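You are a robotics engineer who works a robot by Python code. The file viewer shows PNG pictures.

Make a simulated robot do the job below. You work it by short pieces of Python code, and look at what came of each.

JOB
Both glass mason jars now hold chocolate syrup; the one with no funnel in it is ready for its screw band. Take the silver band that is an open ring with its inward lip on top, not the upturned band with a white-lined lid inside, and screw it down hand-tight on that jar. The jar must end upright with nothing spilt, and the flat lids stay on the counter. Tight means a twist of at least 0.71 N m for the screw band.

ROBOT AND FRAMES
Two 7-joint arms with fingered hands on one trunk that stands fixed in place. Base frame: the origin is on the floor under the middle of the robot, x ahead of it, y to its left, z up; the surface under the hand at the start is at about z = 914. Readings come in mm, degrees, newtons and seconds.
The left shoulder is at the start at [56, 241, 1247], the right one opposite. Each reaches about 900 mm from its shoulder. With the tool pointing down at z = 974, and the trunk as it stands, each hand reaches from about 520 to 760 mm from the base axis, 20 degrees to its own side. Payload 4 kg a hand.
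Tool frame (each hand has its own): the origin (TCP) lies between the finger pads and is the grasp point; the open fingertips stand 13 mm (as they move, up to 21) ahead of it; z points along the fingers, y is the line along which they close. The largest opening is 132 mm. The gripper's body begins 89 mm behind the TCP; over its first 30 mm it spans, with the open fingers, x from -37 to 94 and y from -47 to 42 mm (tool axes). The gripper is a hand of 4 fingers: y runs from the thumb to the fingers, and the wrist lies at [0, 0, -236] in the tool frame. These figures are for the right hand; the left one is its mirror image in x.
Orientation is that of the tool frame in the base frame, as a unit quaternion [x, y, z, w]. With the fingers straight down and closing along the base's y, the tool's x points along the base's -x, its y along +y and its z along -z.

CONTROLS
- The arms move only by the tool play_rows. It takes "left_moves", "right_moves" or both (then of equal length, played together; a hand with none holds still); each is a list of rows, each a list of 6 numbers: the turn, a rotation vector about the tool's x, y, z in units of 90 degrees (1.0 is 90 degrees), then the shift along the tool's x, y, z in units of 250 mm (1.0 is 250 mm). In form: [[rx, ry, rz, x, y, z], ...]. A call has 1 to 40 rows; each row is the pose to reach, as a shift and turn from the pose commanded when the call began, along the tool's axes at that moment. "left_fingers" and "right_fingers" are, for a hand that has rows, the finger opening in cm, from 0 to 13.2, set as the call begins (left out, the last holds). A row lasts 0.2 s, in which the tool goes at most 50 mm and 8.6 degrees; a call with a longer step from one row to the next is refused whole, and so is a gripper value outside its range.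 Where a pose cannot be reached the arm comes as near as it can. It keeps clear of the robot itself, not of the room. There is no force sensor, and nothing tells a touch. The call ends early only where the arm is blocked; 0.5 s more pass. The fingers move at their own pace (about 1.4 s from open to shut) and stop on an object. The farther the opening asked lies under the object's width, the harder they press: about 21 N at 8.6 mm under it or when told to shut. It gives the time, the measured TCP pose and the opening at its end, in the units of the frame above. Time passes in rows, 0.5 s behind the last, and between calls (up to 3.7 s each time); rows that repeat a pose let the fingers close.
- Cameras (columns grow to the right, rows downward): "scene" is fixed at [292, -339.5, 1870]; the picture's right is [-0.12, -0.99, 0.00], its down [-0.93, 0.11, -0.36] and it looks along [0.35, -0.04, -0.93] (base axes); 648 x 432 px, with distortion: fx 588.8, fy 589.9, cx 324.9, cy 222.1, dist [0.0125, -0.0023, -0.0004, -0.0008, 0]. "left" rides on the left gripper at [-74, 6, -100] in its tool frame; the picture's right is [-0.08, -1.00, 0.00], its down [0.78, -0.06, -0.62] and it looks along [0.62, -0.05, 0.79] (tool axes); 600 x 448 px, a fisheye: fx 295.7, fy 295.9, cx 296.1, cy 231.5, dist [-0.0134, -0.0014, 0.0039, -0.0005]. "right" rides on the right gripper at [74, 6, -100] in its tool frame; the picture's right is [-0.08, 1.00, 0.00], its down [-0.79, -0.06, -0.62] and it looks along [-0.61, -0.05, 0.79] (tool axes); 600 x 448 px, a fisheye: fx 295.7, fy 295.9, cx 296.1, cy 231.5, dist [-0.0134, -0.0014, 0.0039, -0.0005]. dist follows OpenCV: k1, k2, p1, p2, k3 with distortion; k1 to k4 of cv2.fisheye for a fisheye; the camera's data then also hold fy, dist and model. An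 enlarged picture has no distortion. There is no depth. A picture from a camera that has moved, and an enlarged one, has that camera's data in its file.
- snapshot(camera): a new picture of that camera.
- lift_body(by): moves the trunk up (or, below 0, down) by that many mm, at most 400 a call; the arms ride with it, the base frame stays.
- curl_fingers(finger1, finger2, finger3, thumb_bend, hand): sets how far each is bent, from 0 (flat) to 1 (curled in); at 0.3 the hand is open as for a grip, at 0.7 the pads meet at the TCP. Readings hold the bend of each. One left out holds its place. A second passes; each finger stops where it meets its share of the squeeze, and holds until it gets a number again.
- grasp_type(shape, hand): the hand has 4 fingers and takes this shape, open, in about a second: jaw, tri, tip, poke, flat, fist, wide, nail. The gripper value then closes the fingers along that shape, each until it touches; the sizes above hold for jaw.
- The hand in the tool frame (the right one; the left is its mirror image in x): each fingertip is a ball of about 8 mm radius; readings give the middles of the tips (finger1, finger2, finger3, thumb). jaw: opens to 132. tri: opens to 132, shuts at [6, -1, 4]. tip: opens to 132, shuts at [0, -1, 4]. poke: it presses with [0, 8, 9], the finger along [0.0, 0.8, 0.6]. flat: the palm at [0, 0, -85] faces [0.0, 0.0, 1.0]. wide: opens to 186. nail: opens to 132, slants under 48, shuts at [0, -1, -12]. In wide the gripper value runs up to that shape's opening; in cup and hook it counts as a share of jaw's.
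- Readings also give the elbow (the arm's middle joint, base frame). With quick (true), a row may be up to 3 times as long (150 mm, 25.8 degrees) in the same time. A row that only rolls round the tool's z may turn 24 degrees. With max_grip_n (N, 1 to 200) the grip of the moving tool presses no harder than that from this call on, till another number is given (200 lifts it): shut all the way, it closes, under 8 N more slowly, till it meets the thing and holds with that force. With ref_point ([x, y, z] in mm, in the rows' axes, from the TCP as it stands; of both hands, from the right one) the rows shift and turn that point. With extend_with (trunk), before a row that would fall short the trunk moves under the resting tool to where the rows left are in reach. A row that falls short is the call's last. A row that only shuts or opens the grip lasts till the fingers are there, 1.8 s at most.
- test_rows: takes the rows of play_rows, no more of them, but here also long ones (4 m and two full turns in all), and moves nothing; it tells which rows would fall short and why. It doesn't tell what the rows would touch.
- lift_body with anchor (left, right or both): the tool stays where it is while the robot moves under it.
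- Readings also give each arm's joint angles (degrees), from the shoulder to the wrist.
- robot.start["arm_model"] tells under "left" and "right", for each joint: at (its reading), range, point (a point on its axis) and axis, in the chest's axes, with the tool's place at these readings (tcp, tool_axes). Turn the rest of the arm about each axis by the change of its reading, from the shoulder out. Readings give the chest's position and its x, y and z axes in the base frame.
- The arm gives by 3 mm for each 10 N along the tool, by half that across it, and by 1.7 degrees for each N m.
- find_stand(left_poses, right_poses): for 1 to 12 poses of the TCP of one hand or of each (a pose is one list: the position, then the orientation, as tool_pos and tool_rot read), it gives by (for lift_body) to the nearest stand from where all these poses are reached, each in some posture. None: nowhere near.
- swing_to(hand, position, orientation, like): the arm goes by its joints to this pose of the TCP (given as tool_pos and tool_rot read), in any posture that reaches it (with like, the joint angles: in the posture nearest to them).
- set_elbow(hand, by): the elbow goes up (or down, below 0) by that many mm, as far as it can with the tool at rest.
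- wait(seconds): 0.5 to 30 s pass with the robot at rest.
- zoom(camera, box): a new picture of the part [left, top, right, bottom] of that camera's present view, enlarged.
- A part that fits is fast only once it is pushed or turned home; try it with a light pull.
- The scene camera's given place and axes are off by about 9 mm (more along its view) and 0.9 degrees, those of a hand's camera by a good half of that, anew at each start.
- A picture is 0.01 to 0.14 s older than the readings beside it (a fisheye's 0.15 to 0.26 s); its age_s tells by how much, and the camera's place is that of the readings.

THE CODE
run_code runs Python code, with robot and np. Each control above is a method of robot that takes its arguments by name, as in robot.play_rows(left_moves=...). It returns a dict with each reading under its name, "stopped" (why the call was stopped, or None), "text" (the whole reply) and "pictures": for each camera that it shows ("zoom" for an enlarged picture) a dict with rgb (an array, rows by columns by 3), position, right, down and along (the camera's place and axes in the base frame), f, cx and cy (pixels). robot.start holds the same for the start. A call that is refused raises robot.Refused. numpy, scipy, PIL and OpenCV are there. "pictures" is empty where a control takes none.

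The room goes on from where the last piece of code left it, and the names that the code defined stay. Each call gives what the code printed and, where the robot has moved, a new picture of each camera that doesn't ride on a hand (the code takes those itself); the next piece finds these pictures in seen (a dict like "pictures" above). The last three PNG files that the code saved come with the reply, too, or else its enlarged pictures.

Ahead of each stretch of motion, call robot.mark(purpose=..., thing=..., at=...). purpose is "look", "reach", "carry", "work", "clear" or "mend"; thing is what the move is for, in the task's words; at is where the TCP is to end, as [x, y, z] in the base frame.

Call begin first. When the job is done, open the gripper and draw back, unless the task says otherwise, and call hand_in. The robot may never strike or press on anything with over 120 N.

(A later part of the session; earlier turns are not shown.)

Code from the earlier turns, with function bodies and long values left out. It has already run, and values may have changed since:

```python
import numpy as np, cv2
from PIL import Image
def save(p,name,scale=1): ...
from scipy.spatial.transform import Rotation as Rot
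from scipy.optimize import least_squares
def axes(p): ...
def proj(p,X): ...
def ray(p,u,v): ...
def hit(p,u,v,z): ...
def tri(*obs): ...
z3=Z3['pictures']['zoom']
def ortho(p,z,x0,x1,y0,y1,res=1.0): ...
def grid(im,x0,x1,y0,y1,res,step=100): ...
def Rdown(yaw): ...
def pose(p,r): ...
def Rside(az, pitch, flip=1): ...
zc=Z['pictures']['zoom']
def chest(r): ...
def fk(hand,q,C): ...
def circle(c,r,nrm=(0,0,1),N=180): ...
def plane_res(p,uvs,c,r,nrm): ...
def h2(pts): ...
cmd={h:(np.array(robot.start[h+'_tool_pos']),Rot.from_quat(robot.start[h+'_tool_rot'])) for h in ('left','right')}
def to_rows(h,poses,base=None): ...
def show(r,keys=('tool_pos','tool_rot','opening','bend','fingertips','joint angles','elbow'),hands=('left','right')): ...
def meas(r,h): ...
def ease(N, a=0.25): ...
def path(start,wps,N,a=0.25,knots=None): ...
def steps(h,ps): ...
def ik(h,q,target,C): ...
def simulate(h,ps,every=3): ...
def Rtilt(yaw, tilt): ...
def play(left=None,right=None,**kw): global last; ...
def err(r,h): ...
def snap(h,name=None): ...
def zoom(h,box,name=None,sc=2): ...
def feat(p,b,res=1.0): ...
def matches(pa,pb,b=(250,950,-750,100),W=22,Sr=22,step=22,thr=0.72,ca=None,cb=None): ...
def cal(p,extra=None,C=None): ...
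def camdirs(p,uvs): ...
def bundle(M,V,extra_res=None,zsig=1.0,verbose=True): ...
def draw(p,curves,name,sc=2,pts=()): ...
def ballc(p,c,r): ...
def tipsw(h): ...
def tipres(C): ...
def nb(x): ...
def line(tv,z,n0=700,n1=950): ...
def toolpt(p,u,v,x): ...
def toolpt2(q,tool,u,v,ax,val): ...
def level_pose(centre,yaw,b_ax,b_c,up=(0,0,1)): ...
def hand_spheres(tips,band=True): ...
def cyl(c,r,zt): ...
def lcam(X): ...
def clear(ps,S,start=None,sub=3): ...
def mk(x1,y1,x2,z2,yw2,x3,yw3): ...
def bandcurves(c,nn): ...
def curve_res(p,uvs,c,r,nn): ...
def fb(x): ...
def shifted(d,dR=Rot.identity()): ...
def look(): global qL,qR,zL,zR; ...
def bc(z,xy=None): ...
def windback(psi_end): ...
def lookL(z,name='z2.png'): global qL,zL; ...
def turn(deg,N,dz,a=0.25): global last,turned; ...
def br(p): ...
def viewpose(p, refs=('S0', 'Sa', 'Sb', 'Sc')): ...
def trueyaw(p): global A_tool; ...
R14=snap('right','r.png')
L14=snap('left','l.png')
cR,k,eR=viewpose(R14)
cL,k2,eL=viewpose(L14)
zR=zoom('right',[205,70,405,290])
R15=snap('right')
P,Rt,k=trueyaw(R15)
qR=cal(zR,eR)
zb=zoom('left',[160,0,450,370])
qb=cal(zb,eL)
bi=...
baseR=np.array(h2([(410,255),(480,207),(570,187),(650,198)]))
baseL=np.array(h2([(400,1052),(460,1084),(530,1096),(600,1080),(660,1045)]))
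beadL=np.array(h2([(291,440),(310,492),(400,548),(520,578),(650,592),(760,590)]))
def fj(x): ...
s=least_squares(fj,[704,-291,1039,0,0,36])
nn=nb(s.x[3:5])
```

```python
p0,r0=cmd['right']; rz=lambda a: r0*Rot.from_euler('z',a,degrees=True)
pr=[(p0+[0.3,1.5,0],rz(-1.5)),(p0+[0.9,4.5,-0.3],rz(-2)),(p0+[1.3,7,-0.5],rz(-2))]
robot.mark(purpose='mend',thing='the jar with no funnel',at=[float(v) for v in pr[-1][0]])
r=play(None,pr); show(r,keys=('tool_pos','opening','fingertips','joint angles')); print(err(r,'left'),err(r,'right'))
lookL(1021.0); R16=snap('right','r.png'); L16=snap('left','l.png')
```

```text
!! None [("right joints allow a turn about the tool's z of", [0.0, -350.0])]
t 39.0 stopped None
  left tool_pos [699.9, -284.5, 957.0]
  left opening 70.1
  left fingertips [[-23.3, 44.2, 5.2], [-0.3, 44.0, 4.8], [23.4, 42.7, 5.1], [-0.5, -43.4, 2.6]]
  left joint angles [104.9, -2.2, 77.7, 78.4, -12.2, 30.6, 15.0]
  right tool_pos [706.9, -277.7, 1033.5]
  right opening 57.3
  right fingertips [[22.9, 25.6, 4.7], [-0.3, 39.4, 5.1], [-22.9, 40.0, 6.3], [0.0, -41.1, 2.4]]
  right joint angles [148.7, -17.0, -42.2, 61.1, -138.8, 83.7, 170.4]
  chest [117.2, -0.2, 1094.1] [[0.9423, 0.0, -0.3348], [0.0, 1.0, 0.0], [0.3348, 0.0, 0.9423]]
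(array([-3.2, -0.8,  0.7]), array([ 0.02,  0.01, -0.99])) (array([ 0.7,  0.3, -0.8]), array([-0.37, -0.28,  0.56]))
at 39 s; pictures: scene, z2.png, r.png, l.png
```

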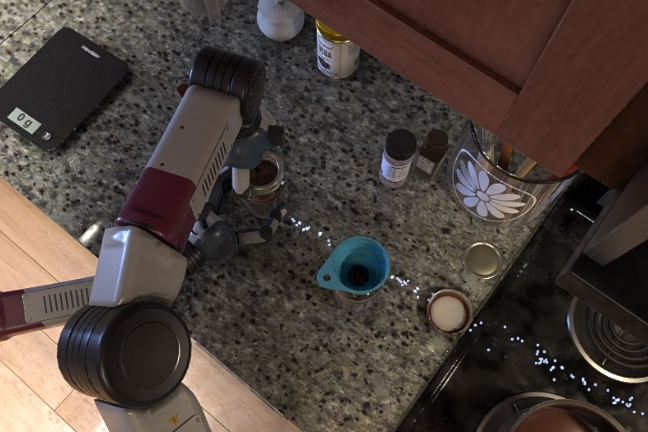

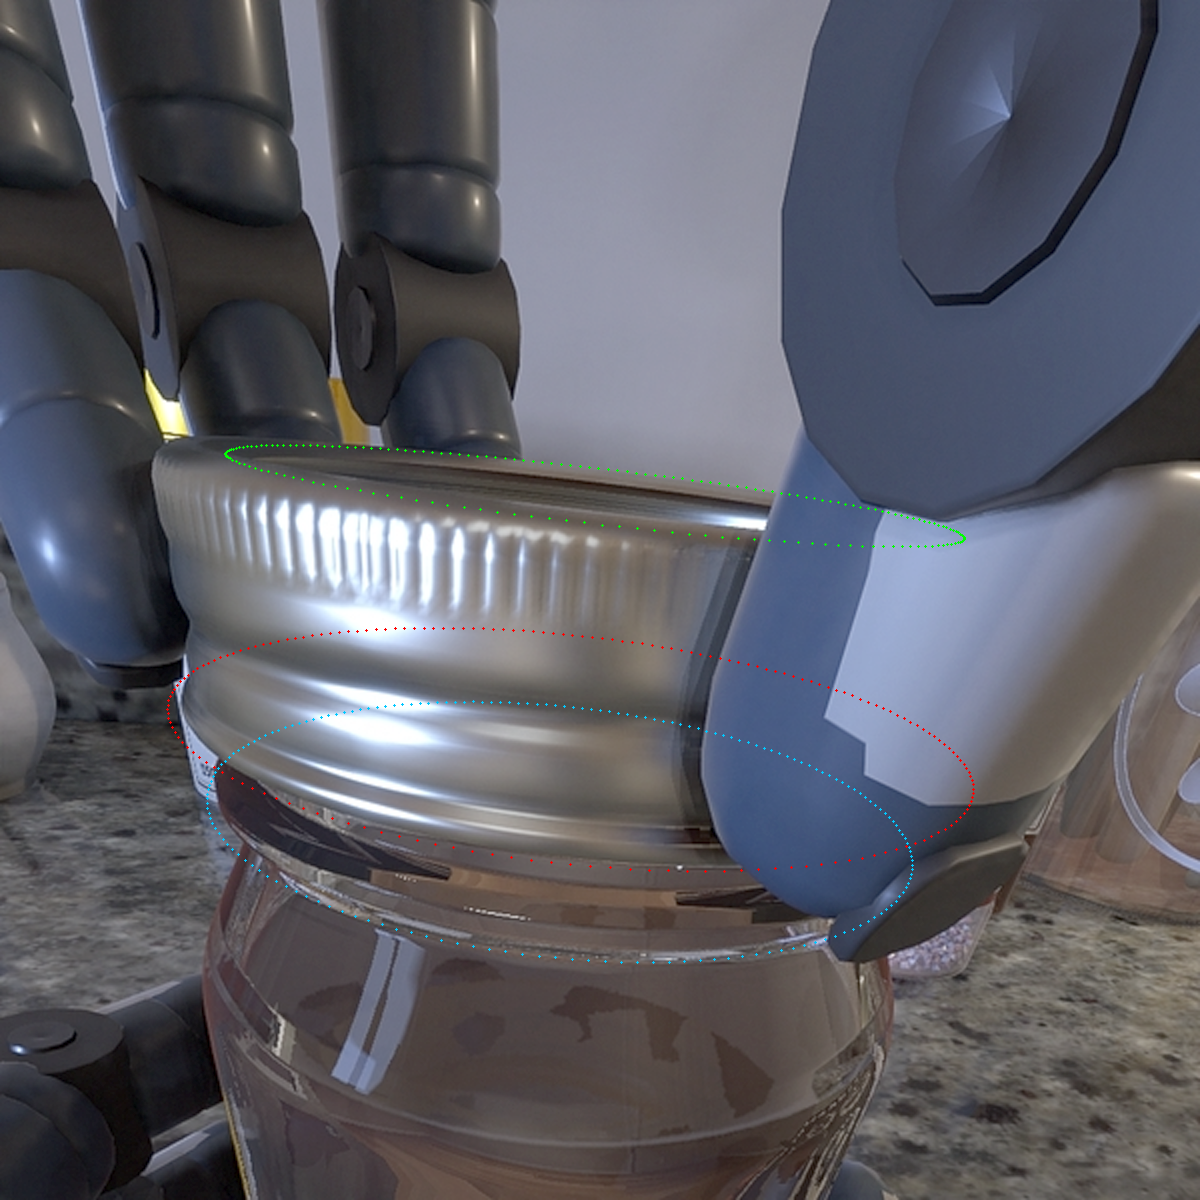

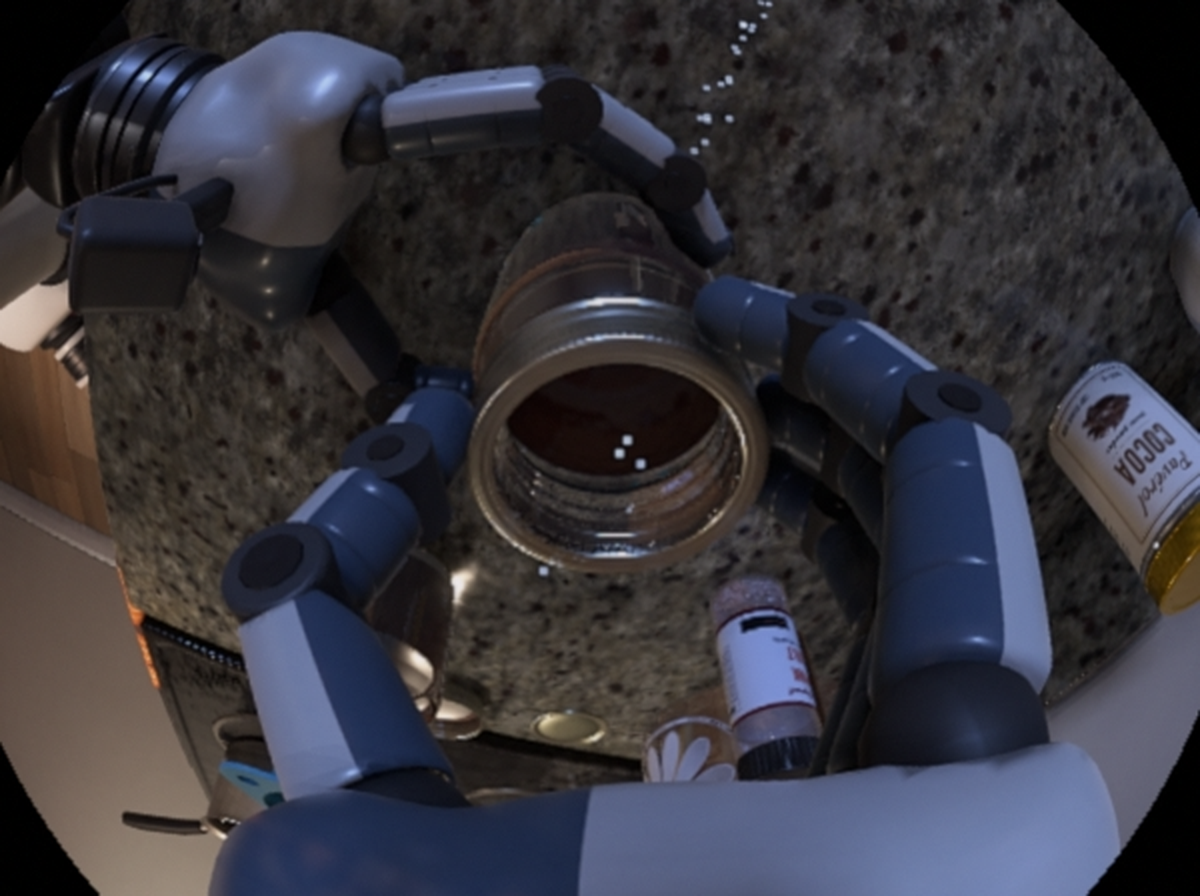

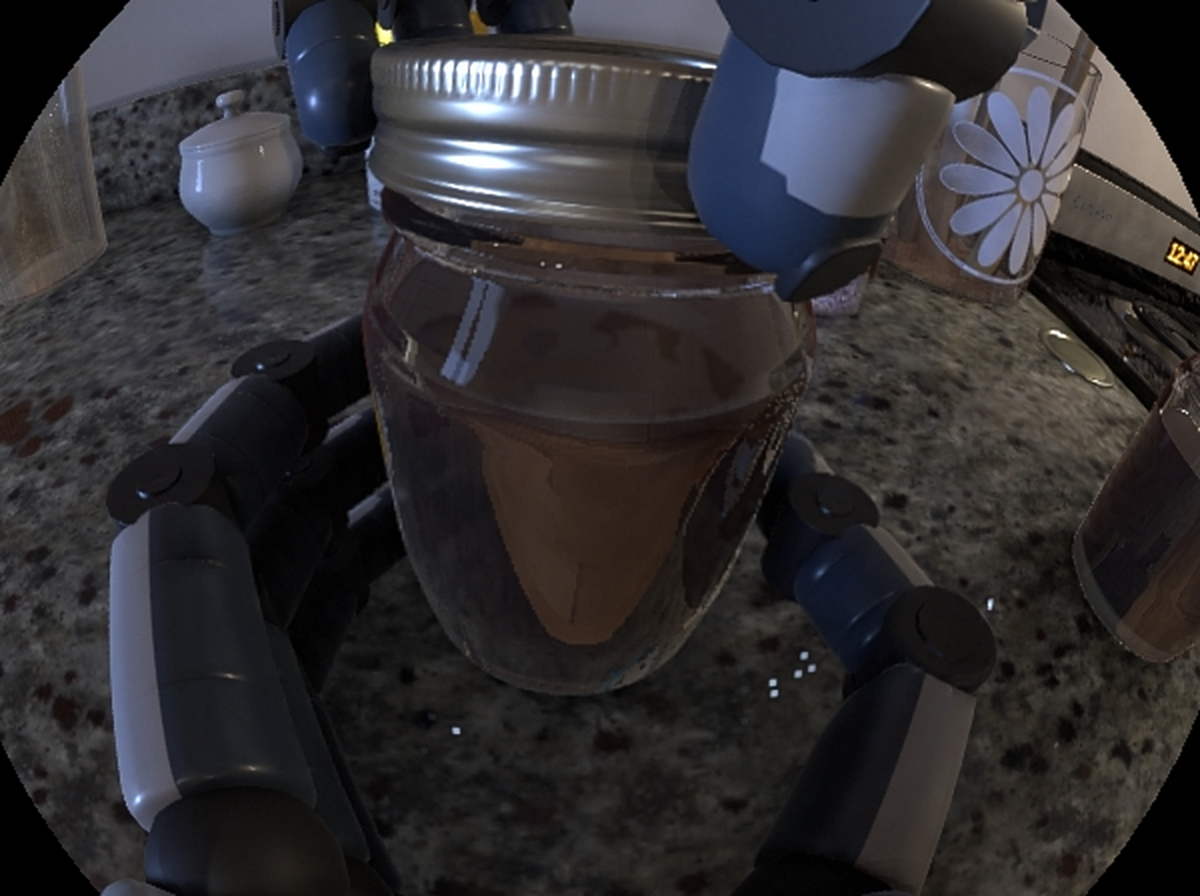

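```python
p0,r0=cmd['right']
up=[(p0,r0),(p0+[0,-0.5,3],r0),(p0+[0,-2,14],r0),(p0+[-2,-4,28],r0),(p0+[-5,-5,36],r0)]
tips100=[[23,58,5],[0,58,5],[-23,58,5],[0,-60,4]]
endR=(np.array([590,-285,1125.]),r0)
back=path(up[-1],[(up[-1][0]+[-35,-3,22],r0),endR],10)
pl0,rl0=cmd['left']; endL=(pl0-rl0.apply([0,0,125])+[0,0,15],rl0)
bl=[cmd['left']]*3+path(cmd['left'],[endL],7,a=0.3)
c=clear(up+back,hand_spheres(tips100,band=False)); print(c)
tr=robot.test_rows(left_moves=to_rows('left',[cmd['left']]*5+bl),right_moves=to_rows('right',up+back))['text']; print(tr)
assert tr.startswith('every') and min(v[0] for v in c.values())>4
robot.mark(purpose='clear',thing='silver screw band',at=[float(v) for v in up[-1][0]])
r=play(None,up,right_fingers=10.0); print(err(r,'left'),err(r,'right'),r['right_opening'])
lookL(1021.0,'z1.png')
robot.mark(purpose='clear',thing='the jar with no funnel',at=[float(v) for v in endL[0]])
r=play(bl,back,left_fingers=13.2); show(r,keys=('tool_pos','opening','elbow'))
L17=snap('left','l.png'); R17=snap('right','r.png')
```

```text
{'crock': (268.5, 9), 'salt': (158.9, 7), 'van': (220.9, 7), 'funnel': (107.0, 12), 'tab': (91.4, 14), 'jar': (15.6, 1), 'lcam': (19.7, 0), 'cab': (33.9, 6), 'mw': (265.6, 14)}
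right hand would fall short: row 12, 13, 14, 15 (row 12: the arm would meet the robot's body; short by 3.0 mm and 0.0 degrees; another posture of the arm reaches the last pose; with extend_with the robot looks for a place from which the rows are in reach)
left fingertips at the last pose, as now bent (base frame): [[661.0, -166.0, 1007.0], [660.0, -164.0, 984.0], [657.0, -163.0, 961.0], [591.0, -219.0, 984.0]]
right fingertips at the last pose, as now bent (base frame): [[620.0, -269.0, 1119.0], [628.0, -295.0, 1119.0], [621.0, -317.0, 1118.0], [551.0, -273.0, 1121.0]]
Traceback (most recent call last):
  File "code50", line 11, in <module>
    assert tr.startswith('every') and min(v[0] for v in c.values())>4
           ^^^^^^^^^^^^^^^^^^^^^^^^^^^^^^^^^^^^^^^^^^^^^^^^^^^^^^^^^^
AssertionError
at 39 s; pictures: scene
```

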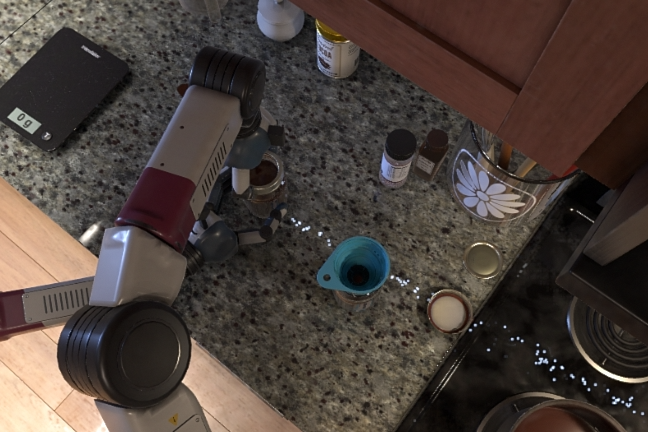

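```python
ok=None
for e,dy in [([610,-330,1120],15),([615,-345,1115],20),([625,-340,1110],20),([600,-370,1125],25)]:
    endR=(np.array(e,float),r0*Rot.from_euler('z',-dy,degrees=True))
    back=path(up[-1],[(up[-1][0]+[-28,-14,20],r0*Rot.from_euler('z',-dy*0.3,degrees=True)),endR],10)
    c=clear(up+back,hand_spheres(tips100,band=False))
    tr=robot.test_rows(left_moves=to_rows('left',[cmd['left']]*5+bl),right_moves=to_rows('right',up+back))['text']; print(e,tr[:150],c)
    if tr.startswith('every') and min(v[0] for v in c.values())>12: ok=e; break
if ok:
    robot.mark(purpose='clear',thing='silver screw band',at=[float(v) for v in up[-1][0]])
    r=play(None,up,right_fingers=10.0); print(err(r,'left'),err(r,'right'),r['right_opening'])
    lookL(1021.0,'z1.png')
    robot.mark(purpose='clear',thing='the jar with no funnel',at=[float(v) for v in endL[0]])
    r=play(bl,back,left_fingers=13.2); show(r,keys=('tool_pos','opening','elbow'))
    L17=snap('left','l.png'); R17=snap('right','r.png')
```

```text
[610, -330, 1120] every row is in reach
left fingertips at the last pose, as now bent (base frame): [[661.0, -166.0, 1007.0], [660.0, -164.0, 984.0], [657.0, -163.0, 96 {'crock': (241.6, 14), 'salt': (149.3, 11), 'van': (211.2, 12), 'funnel': (56.5, 14), 'tab': (50.1, 14), 'jar': (15.6, 1), 'lcam': (19.7, 0), 'cab': (30.2, 8), 'mw': (243.7, 14)}
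!! None [("right joints allow a turn about the tool's z of", [0.0, -350.0])]
(array([-0.9,  0.3,  0.3]), array([-0.2, -0. , -0. ])) (array([-0.3, -0.7,  0.5]), array([-0.07,  0.09, -0.1 ])) 100.6
!! None [("left joints allow a turn about the tool's z of", [130.0, -210.0]), ("right joints allow a turn about the tool's z of", [0.0, -320.0])]
t 44.1 stopped None
  left tool_pos [622.5, -187.9, 984.7]
  left opening 131.2
  left elbow [477.1, 302.8, 1085.7]
  right tool_pos [611.3, -329.5, 1118.5]
  right opening 100.6
  right elbow [339.9, -156.0, 1351.1]
  chest [117.0, -0.2, 1094.7] [[0.9412, 0.0001, -0.338], [0.0, 1.0, 0.0001], [0.338, -0.0001, 0.9412]]
at 44 s; pictures: scene, z1.png, l.png, r.png
```

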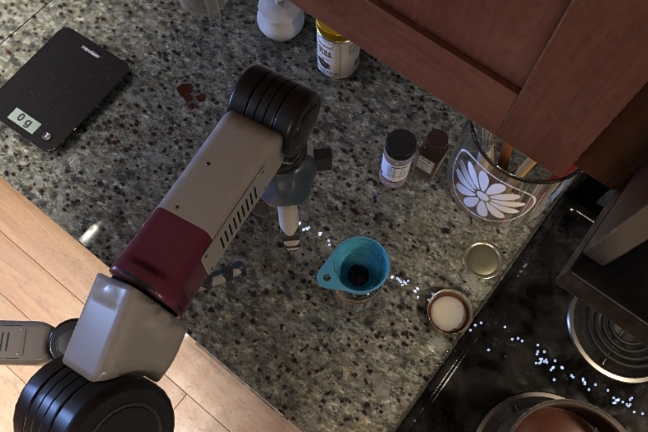

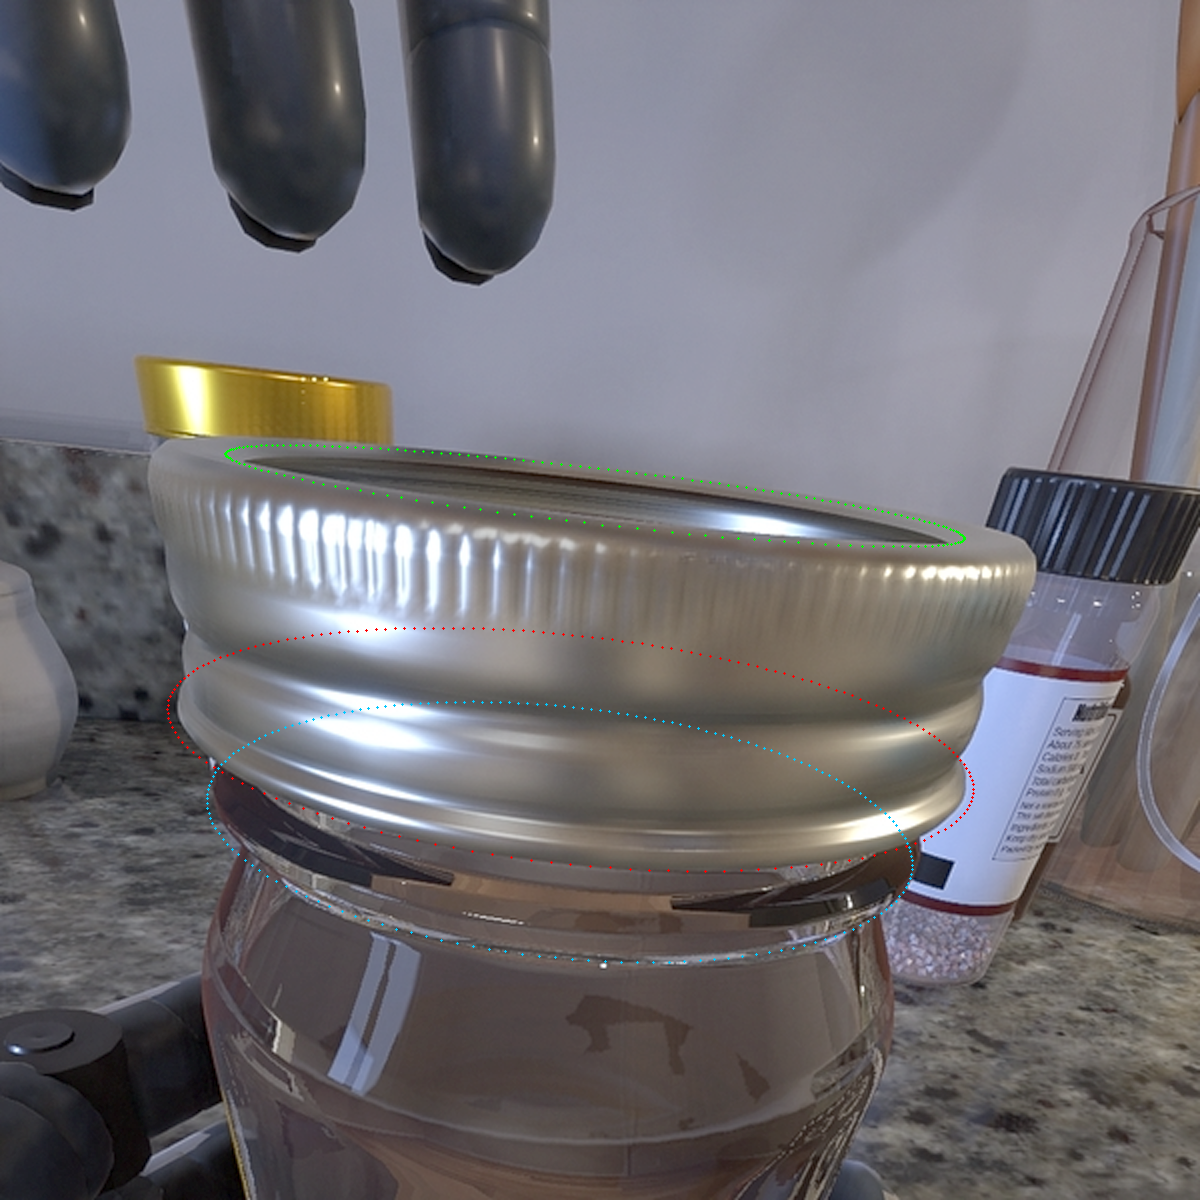

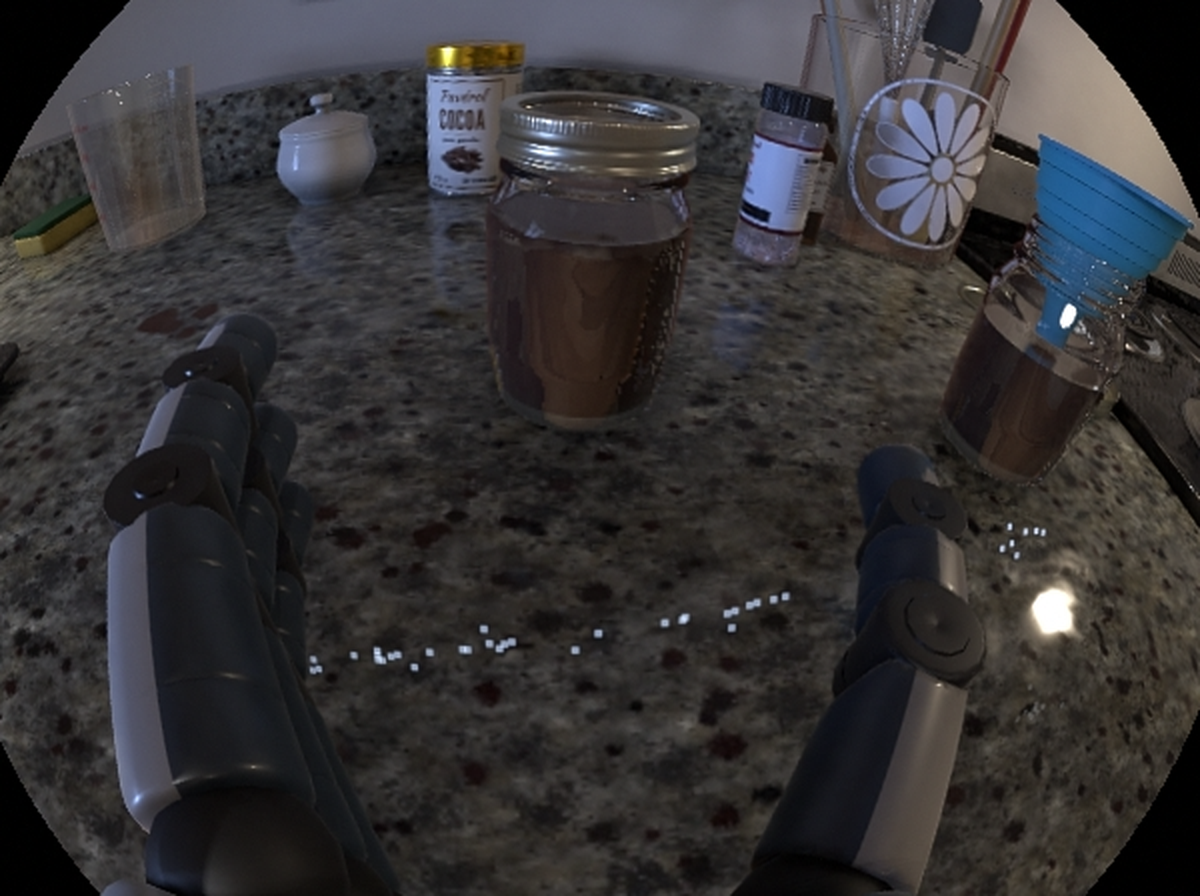

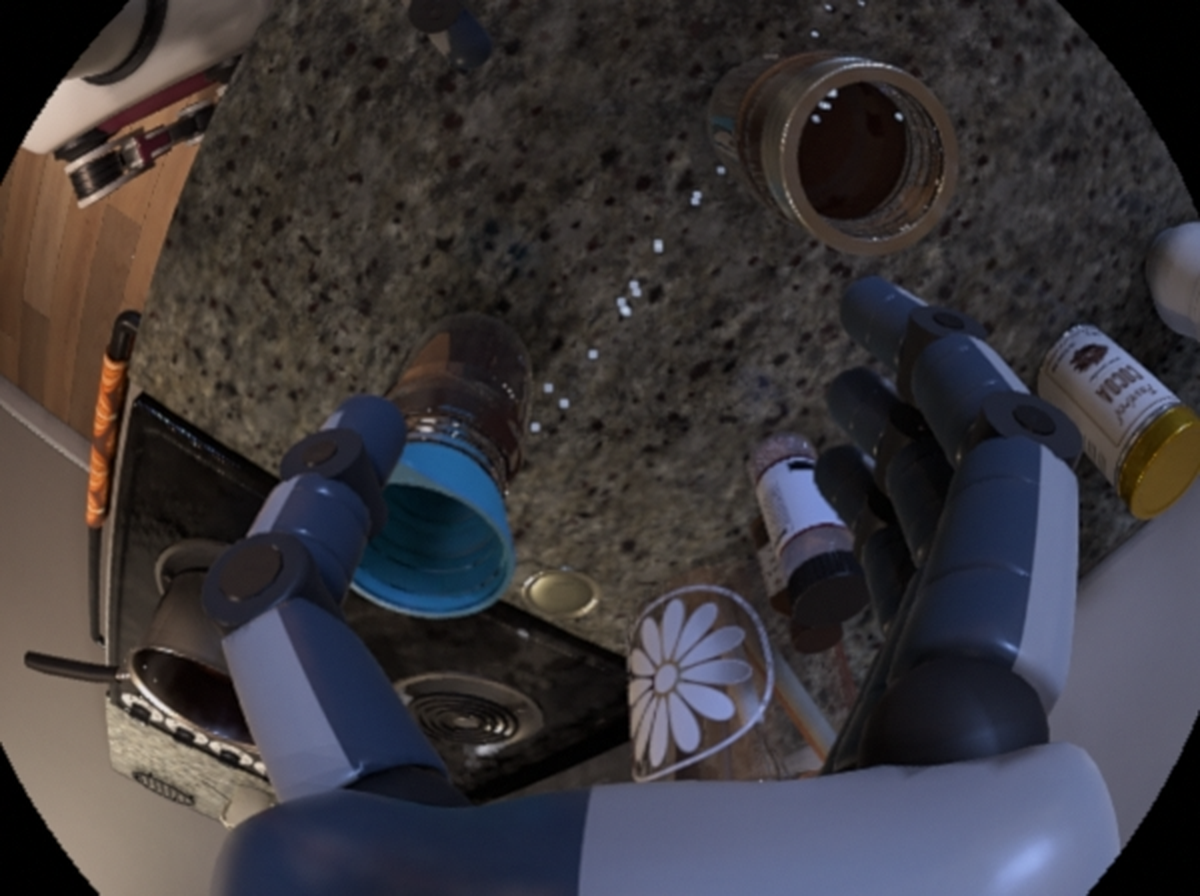

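```python
ze=zoom('scene',[300,215,540,375]); zf=zoom('scene',[420,90,648,310])
Image.fromarray(np.vstack([np.hstack([z3['rgb'],ze['rgb']]),np.hstack([zc['rgb'],zf['rgb']])])).save('a.png')
zg=zoom('left',[205,20,385,230],'z1.png')
```

```text
at 44 s; pictures: a.png, z1.png
```

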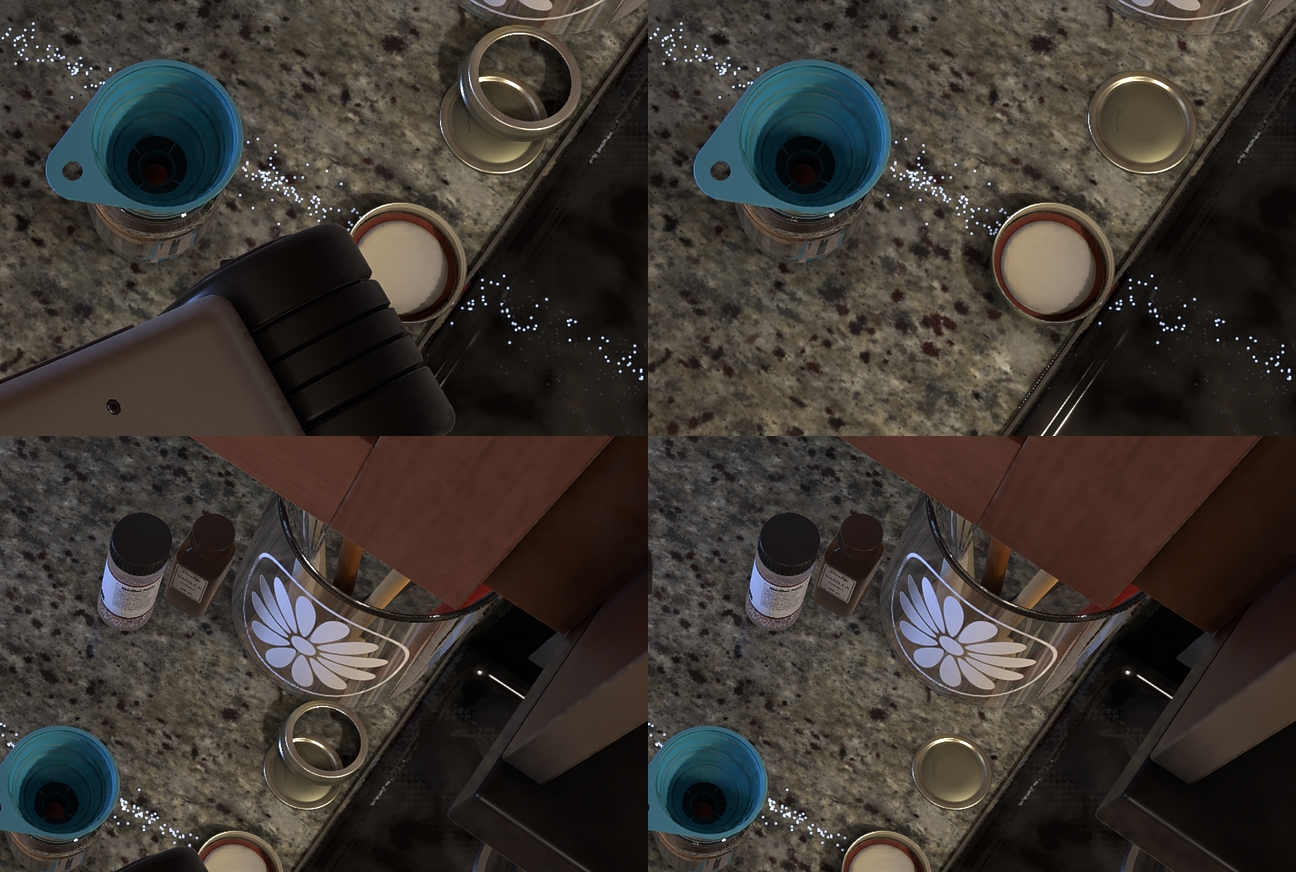

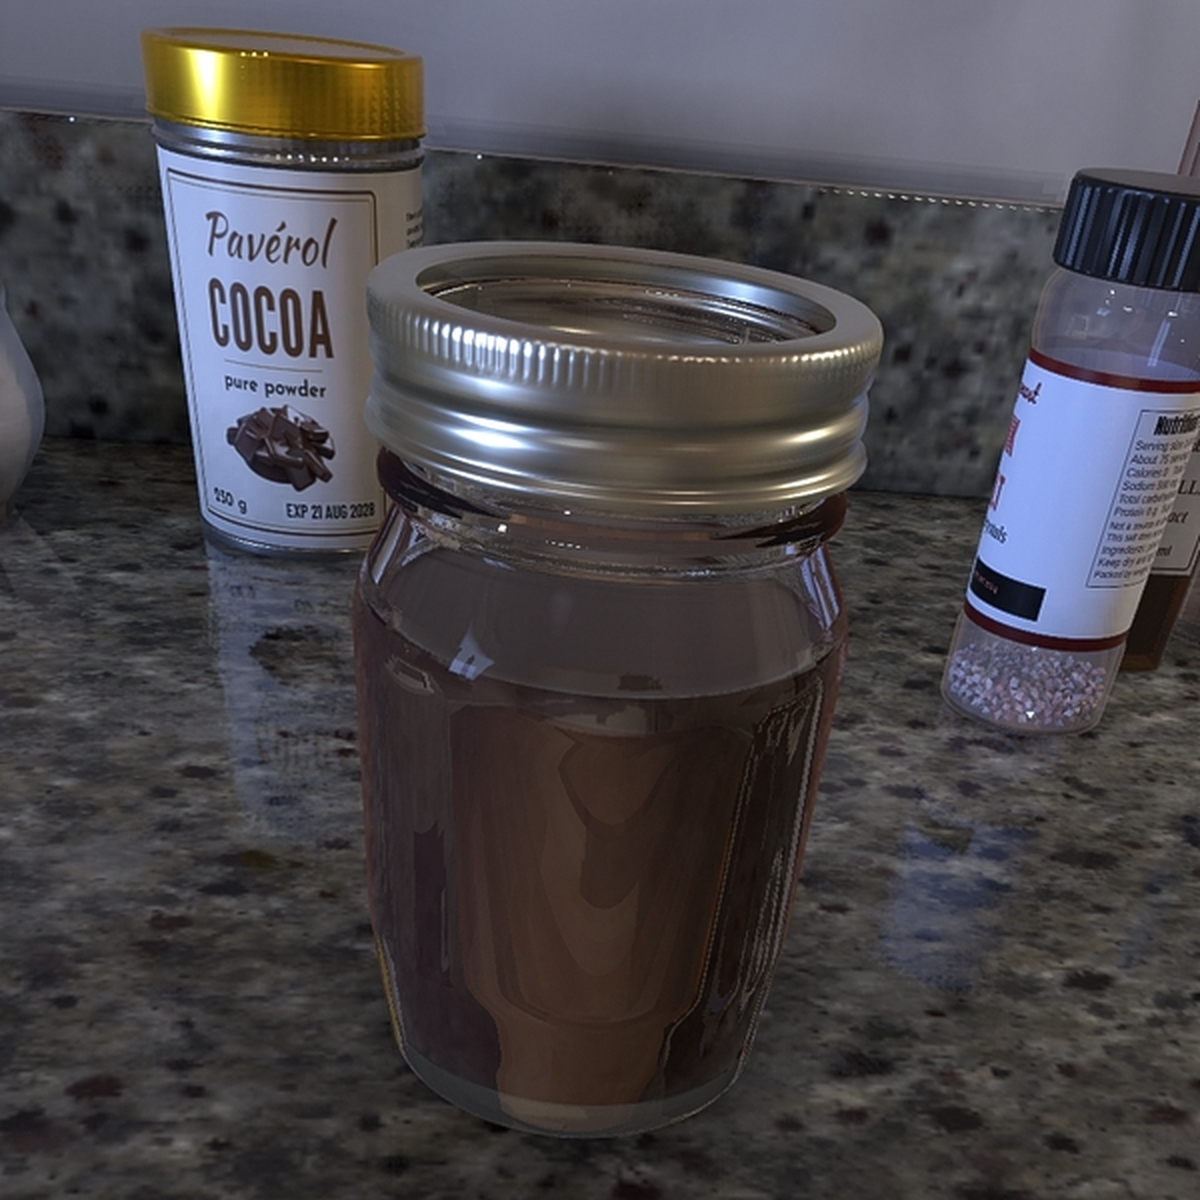

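Request:
hand_in()

```text
Handed in.
```

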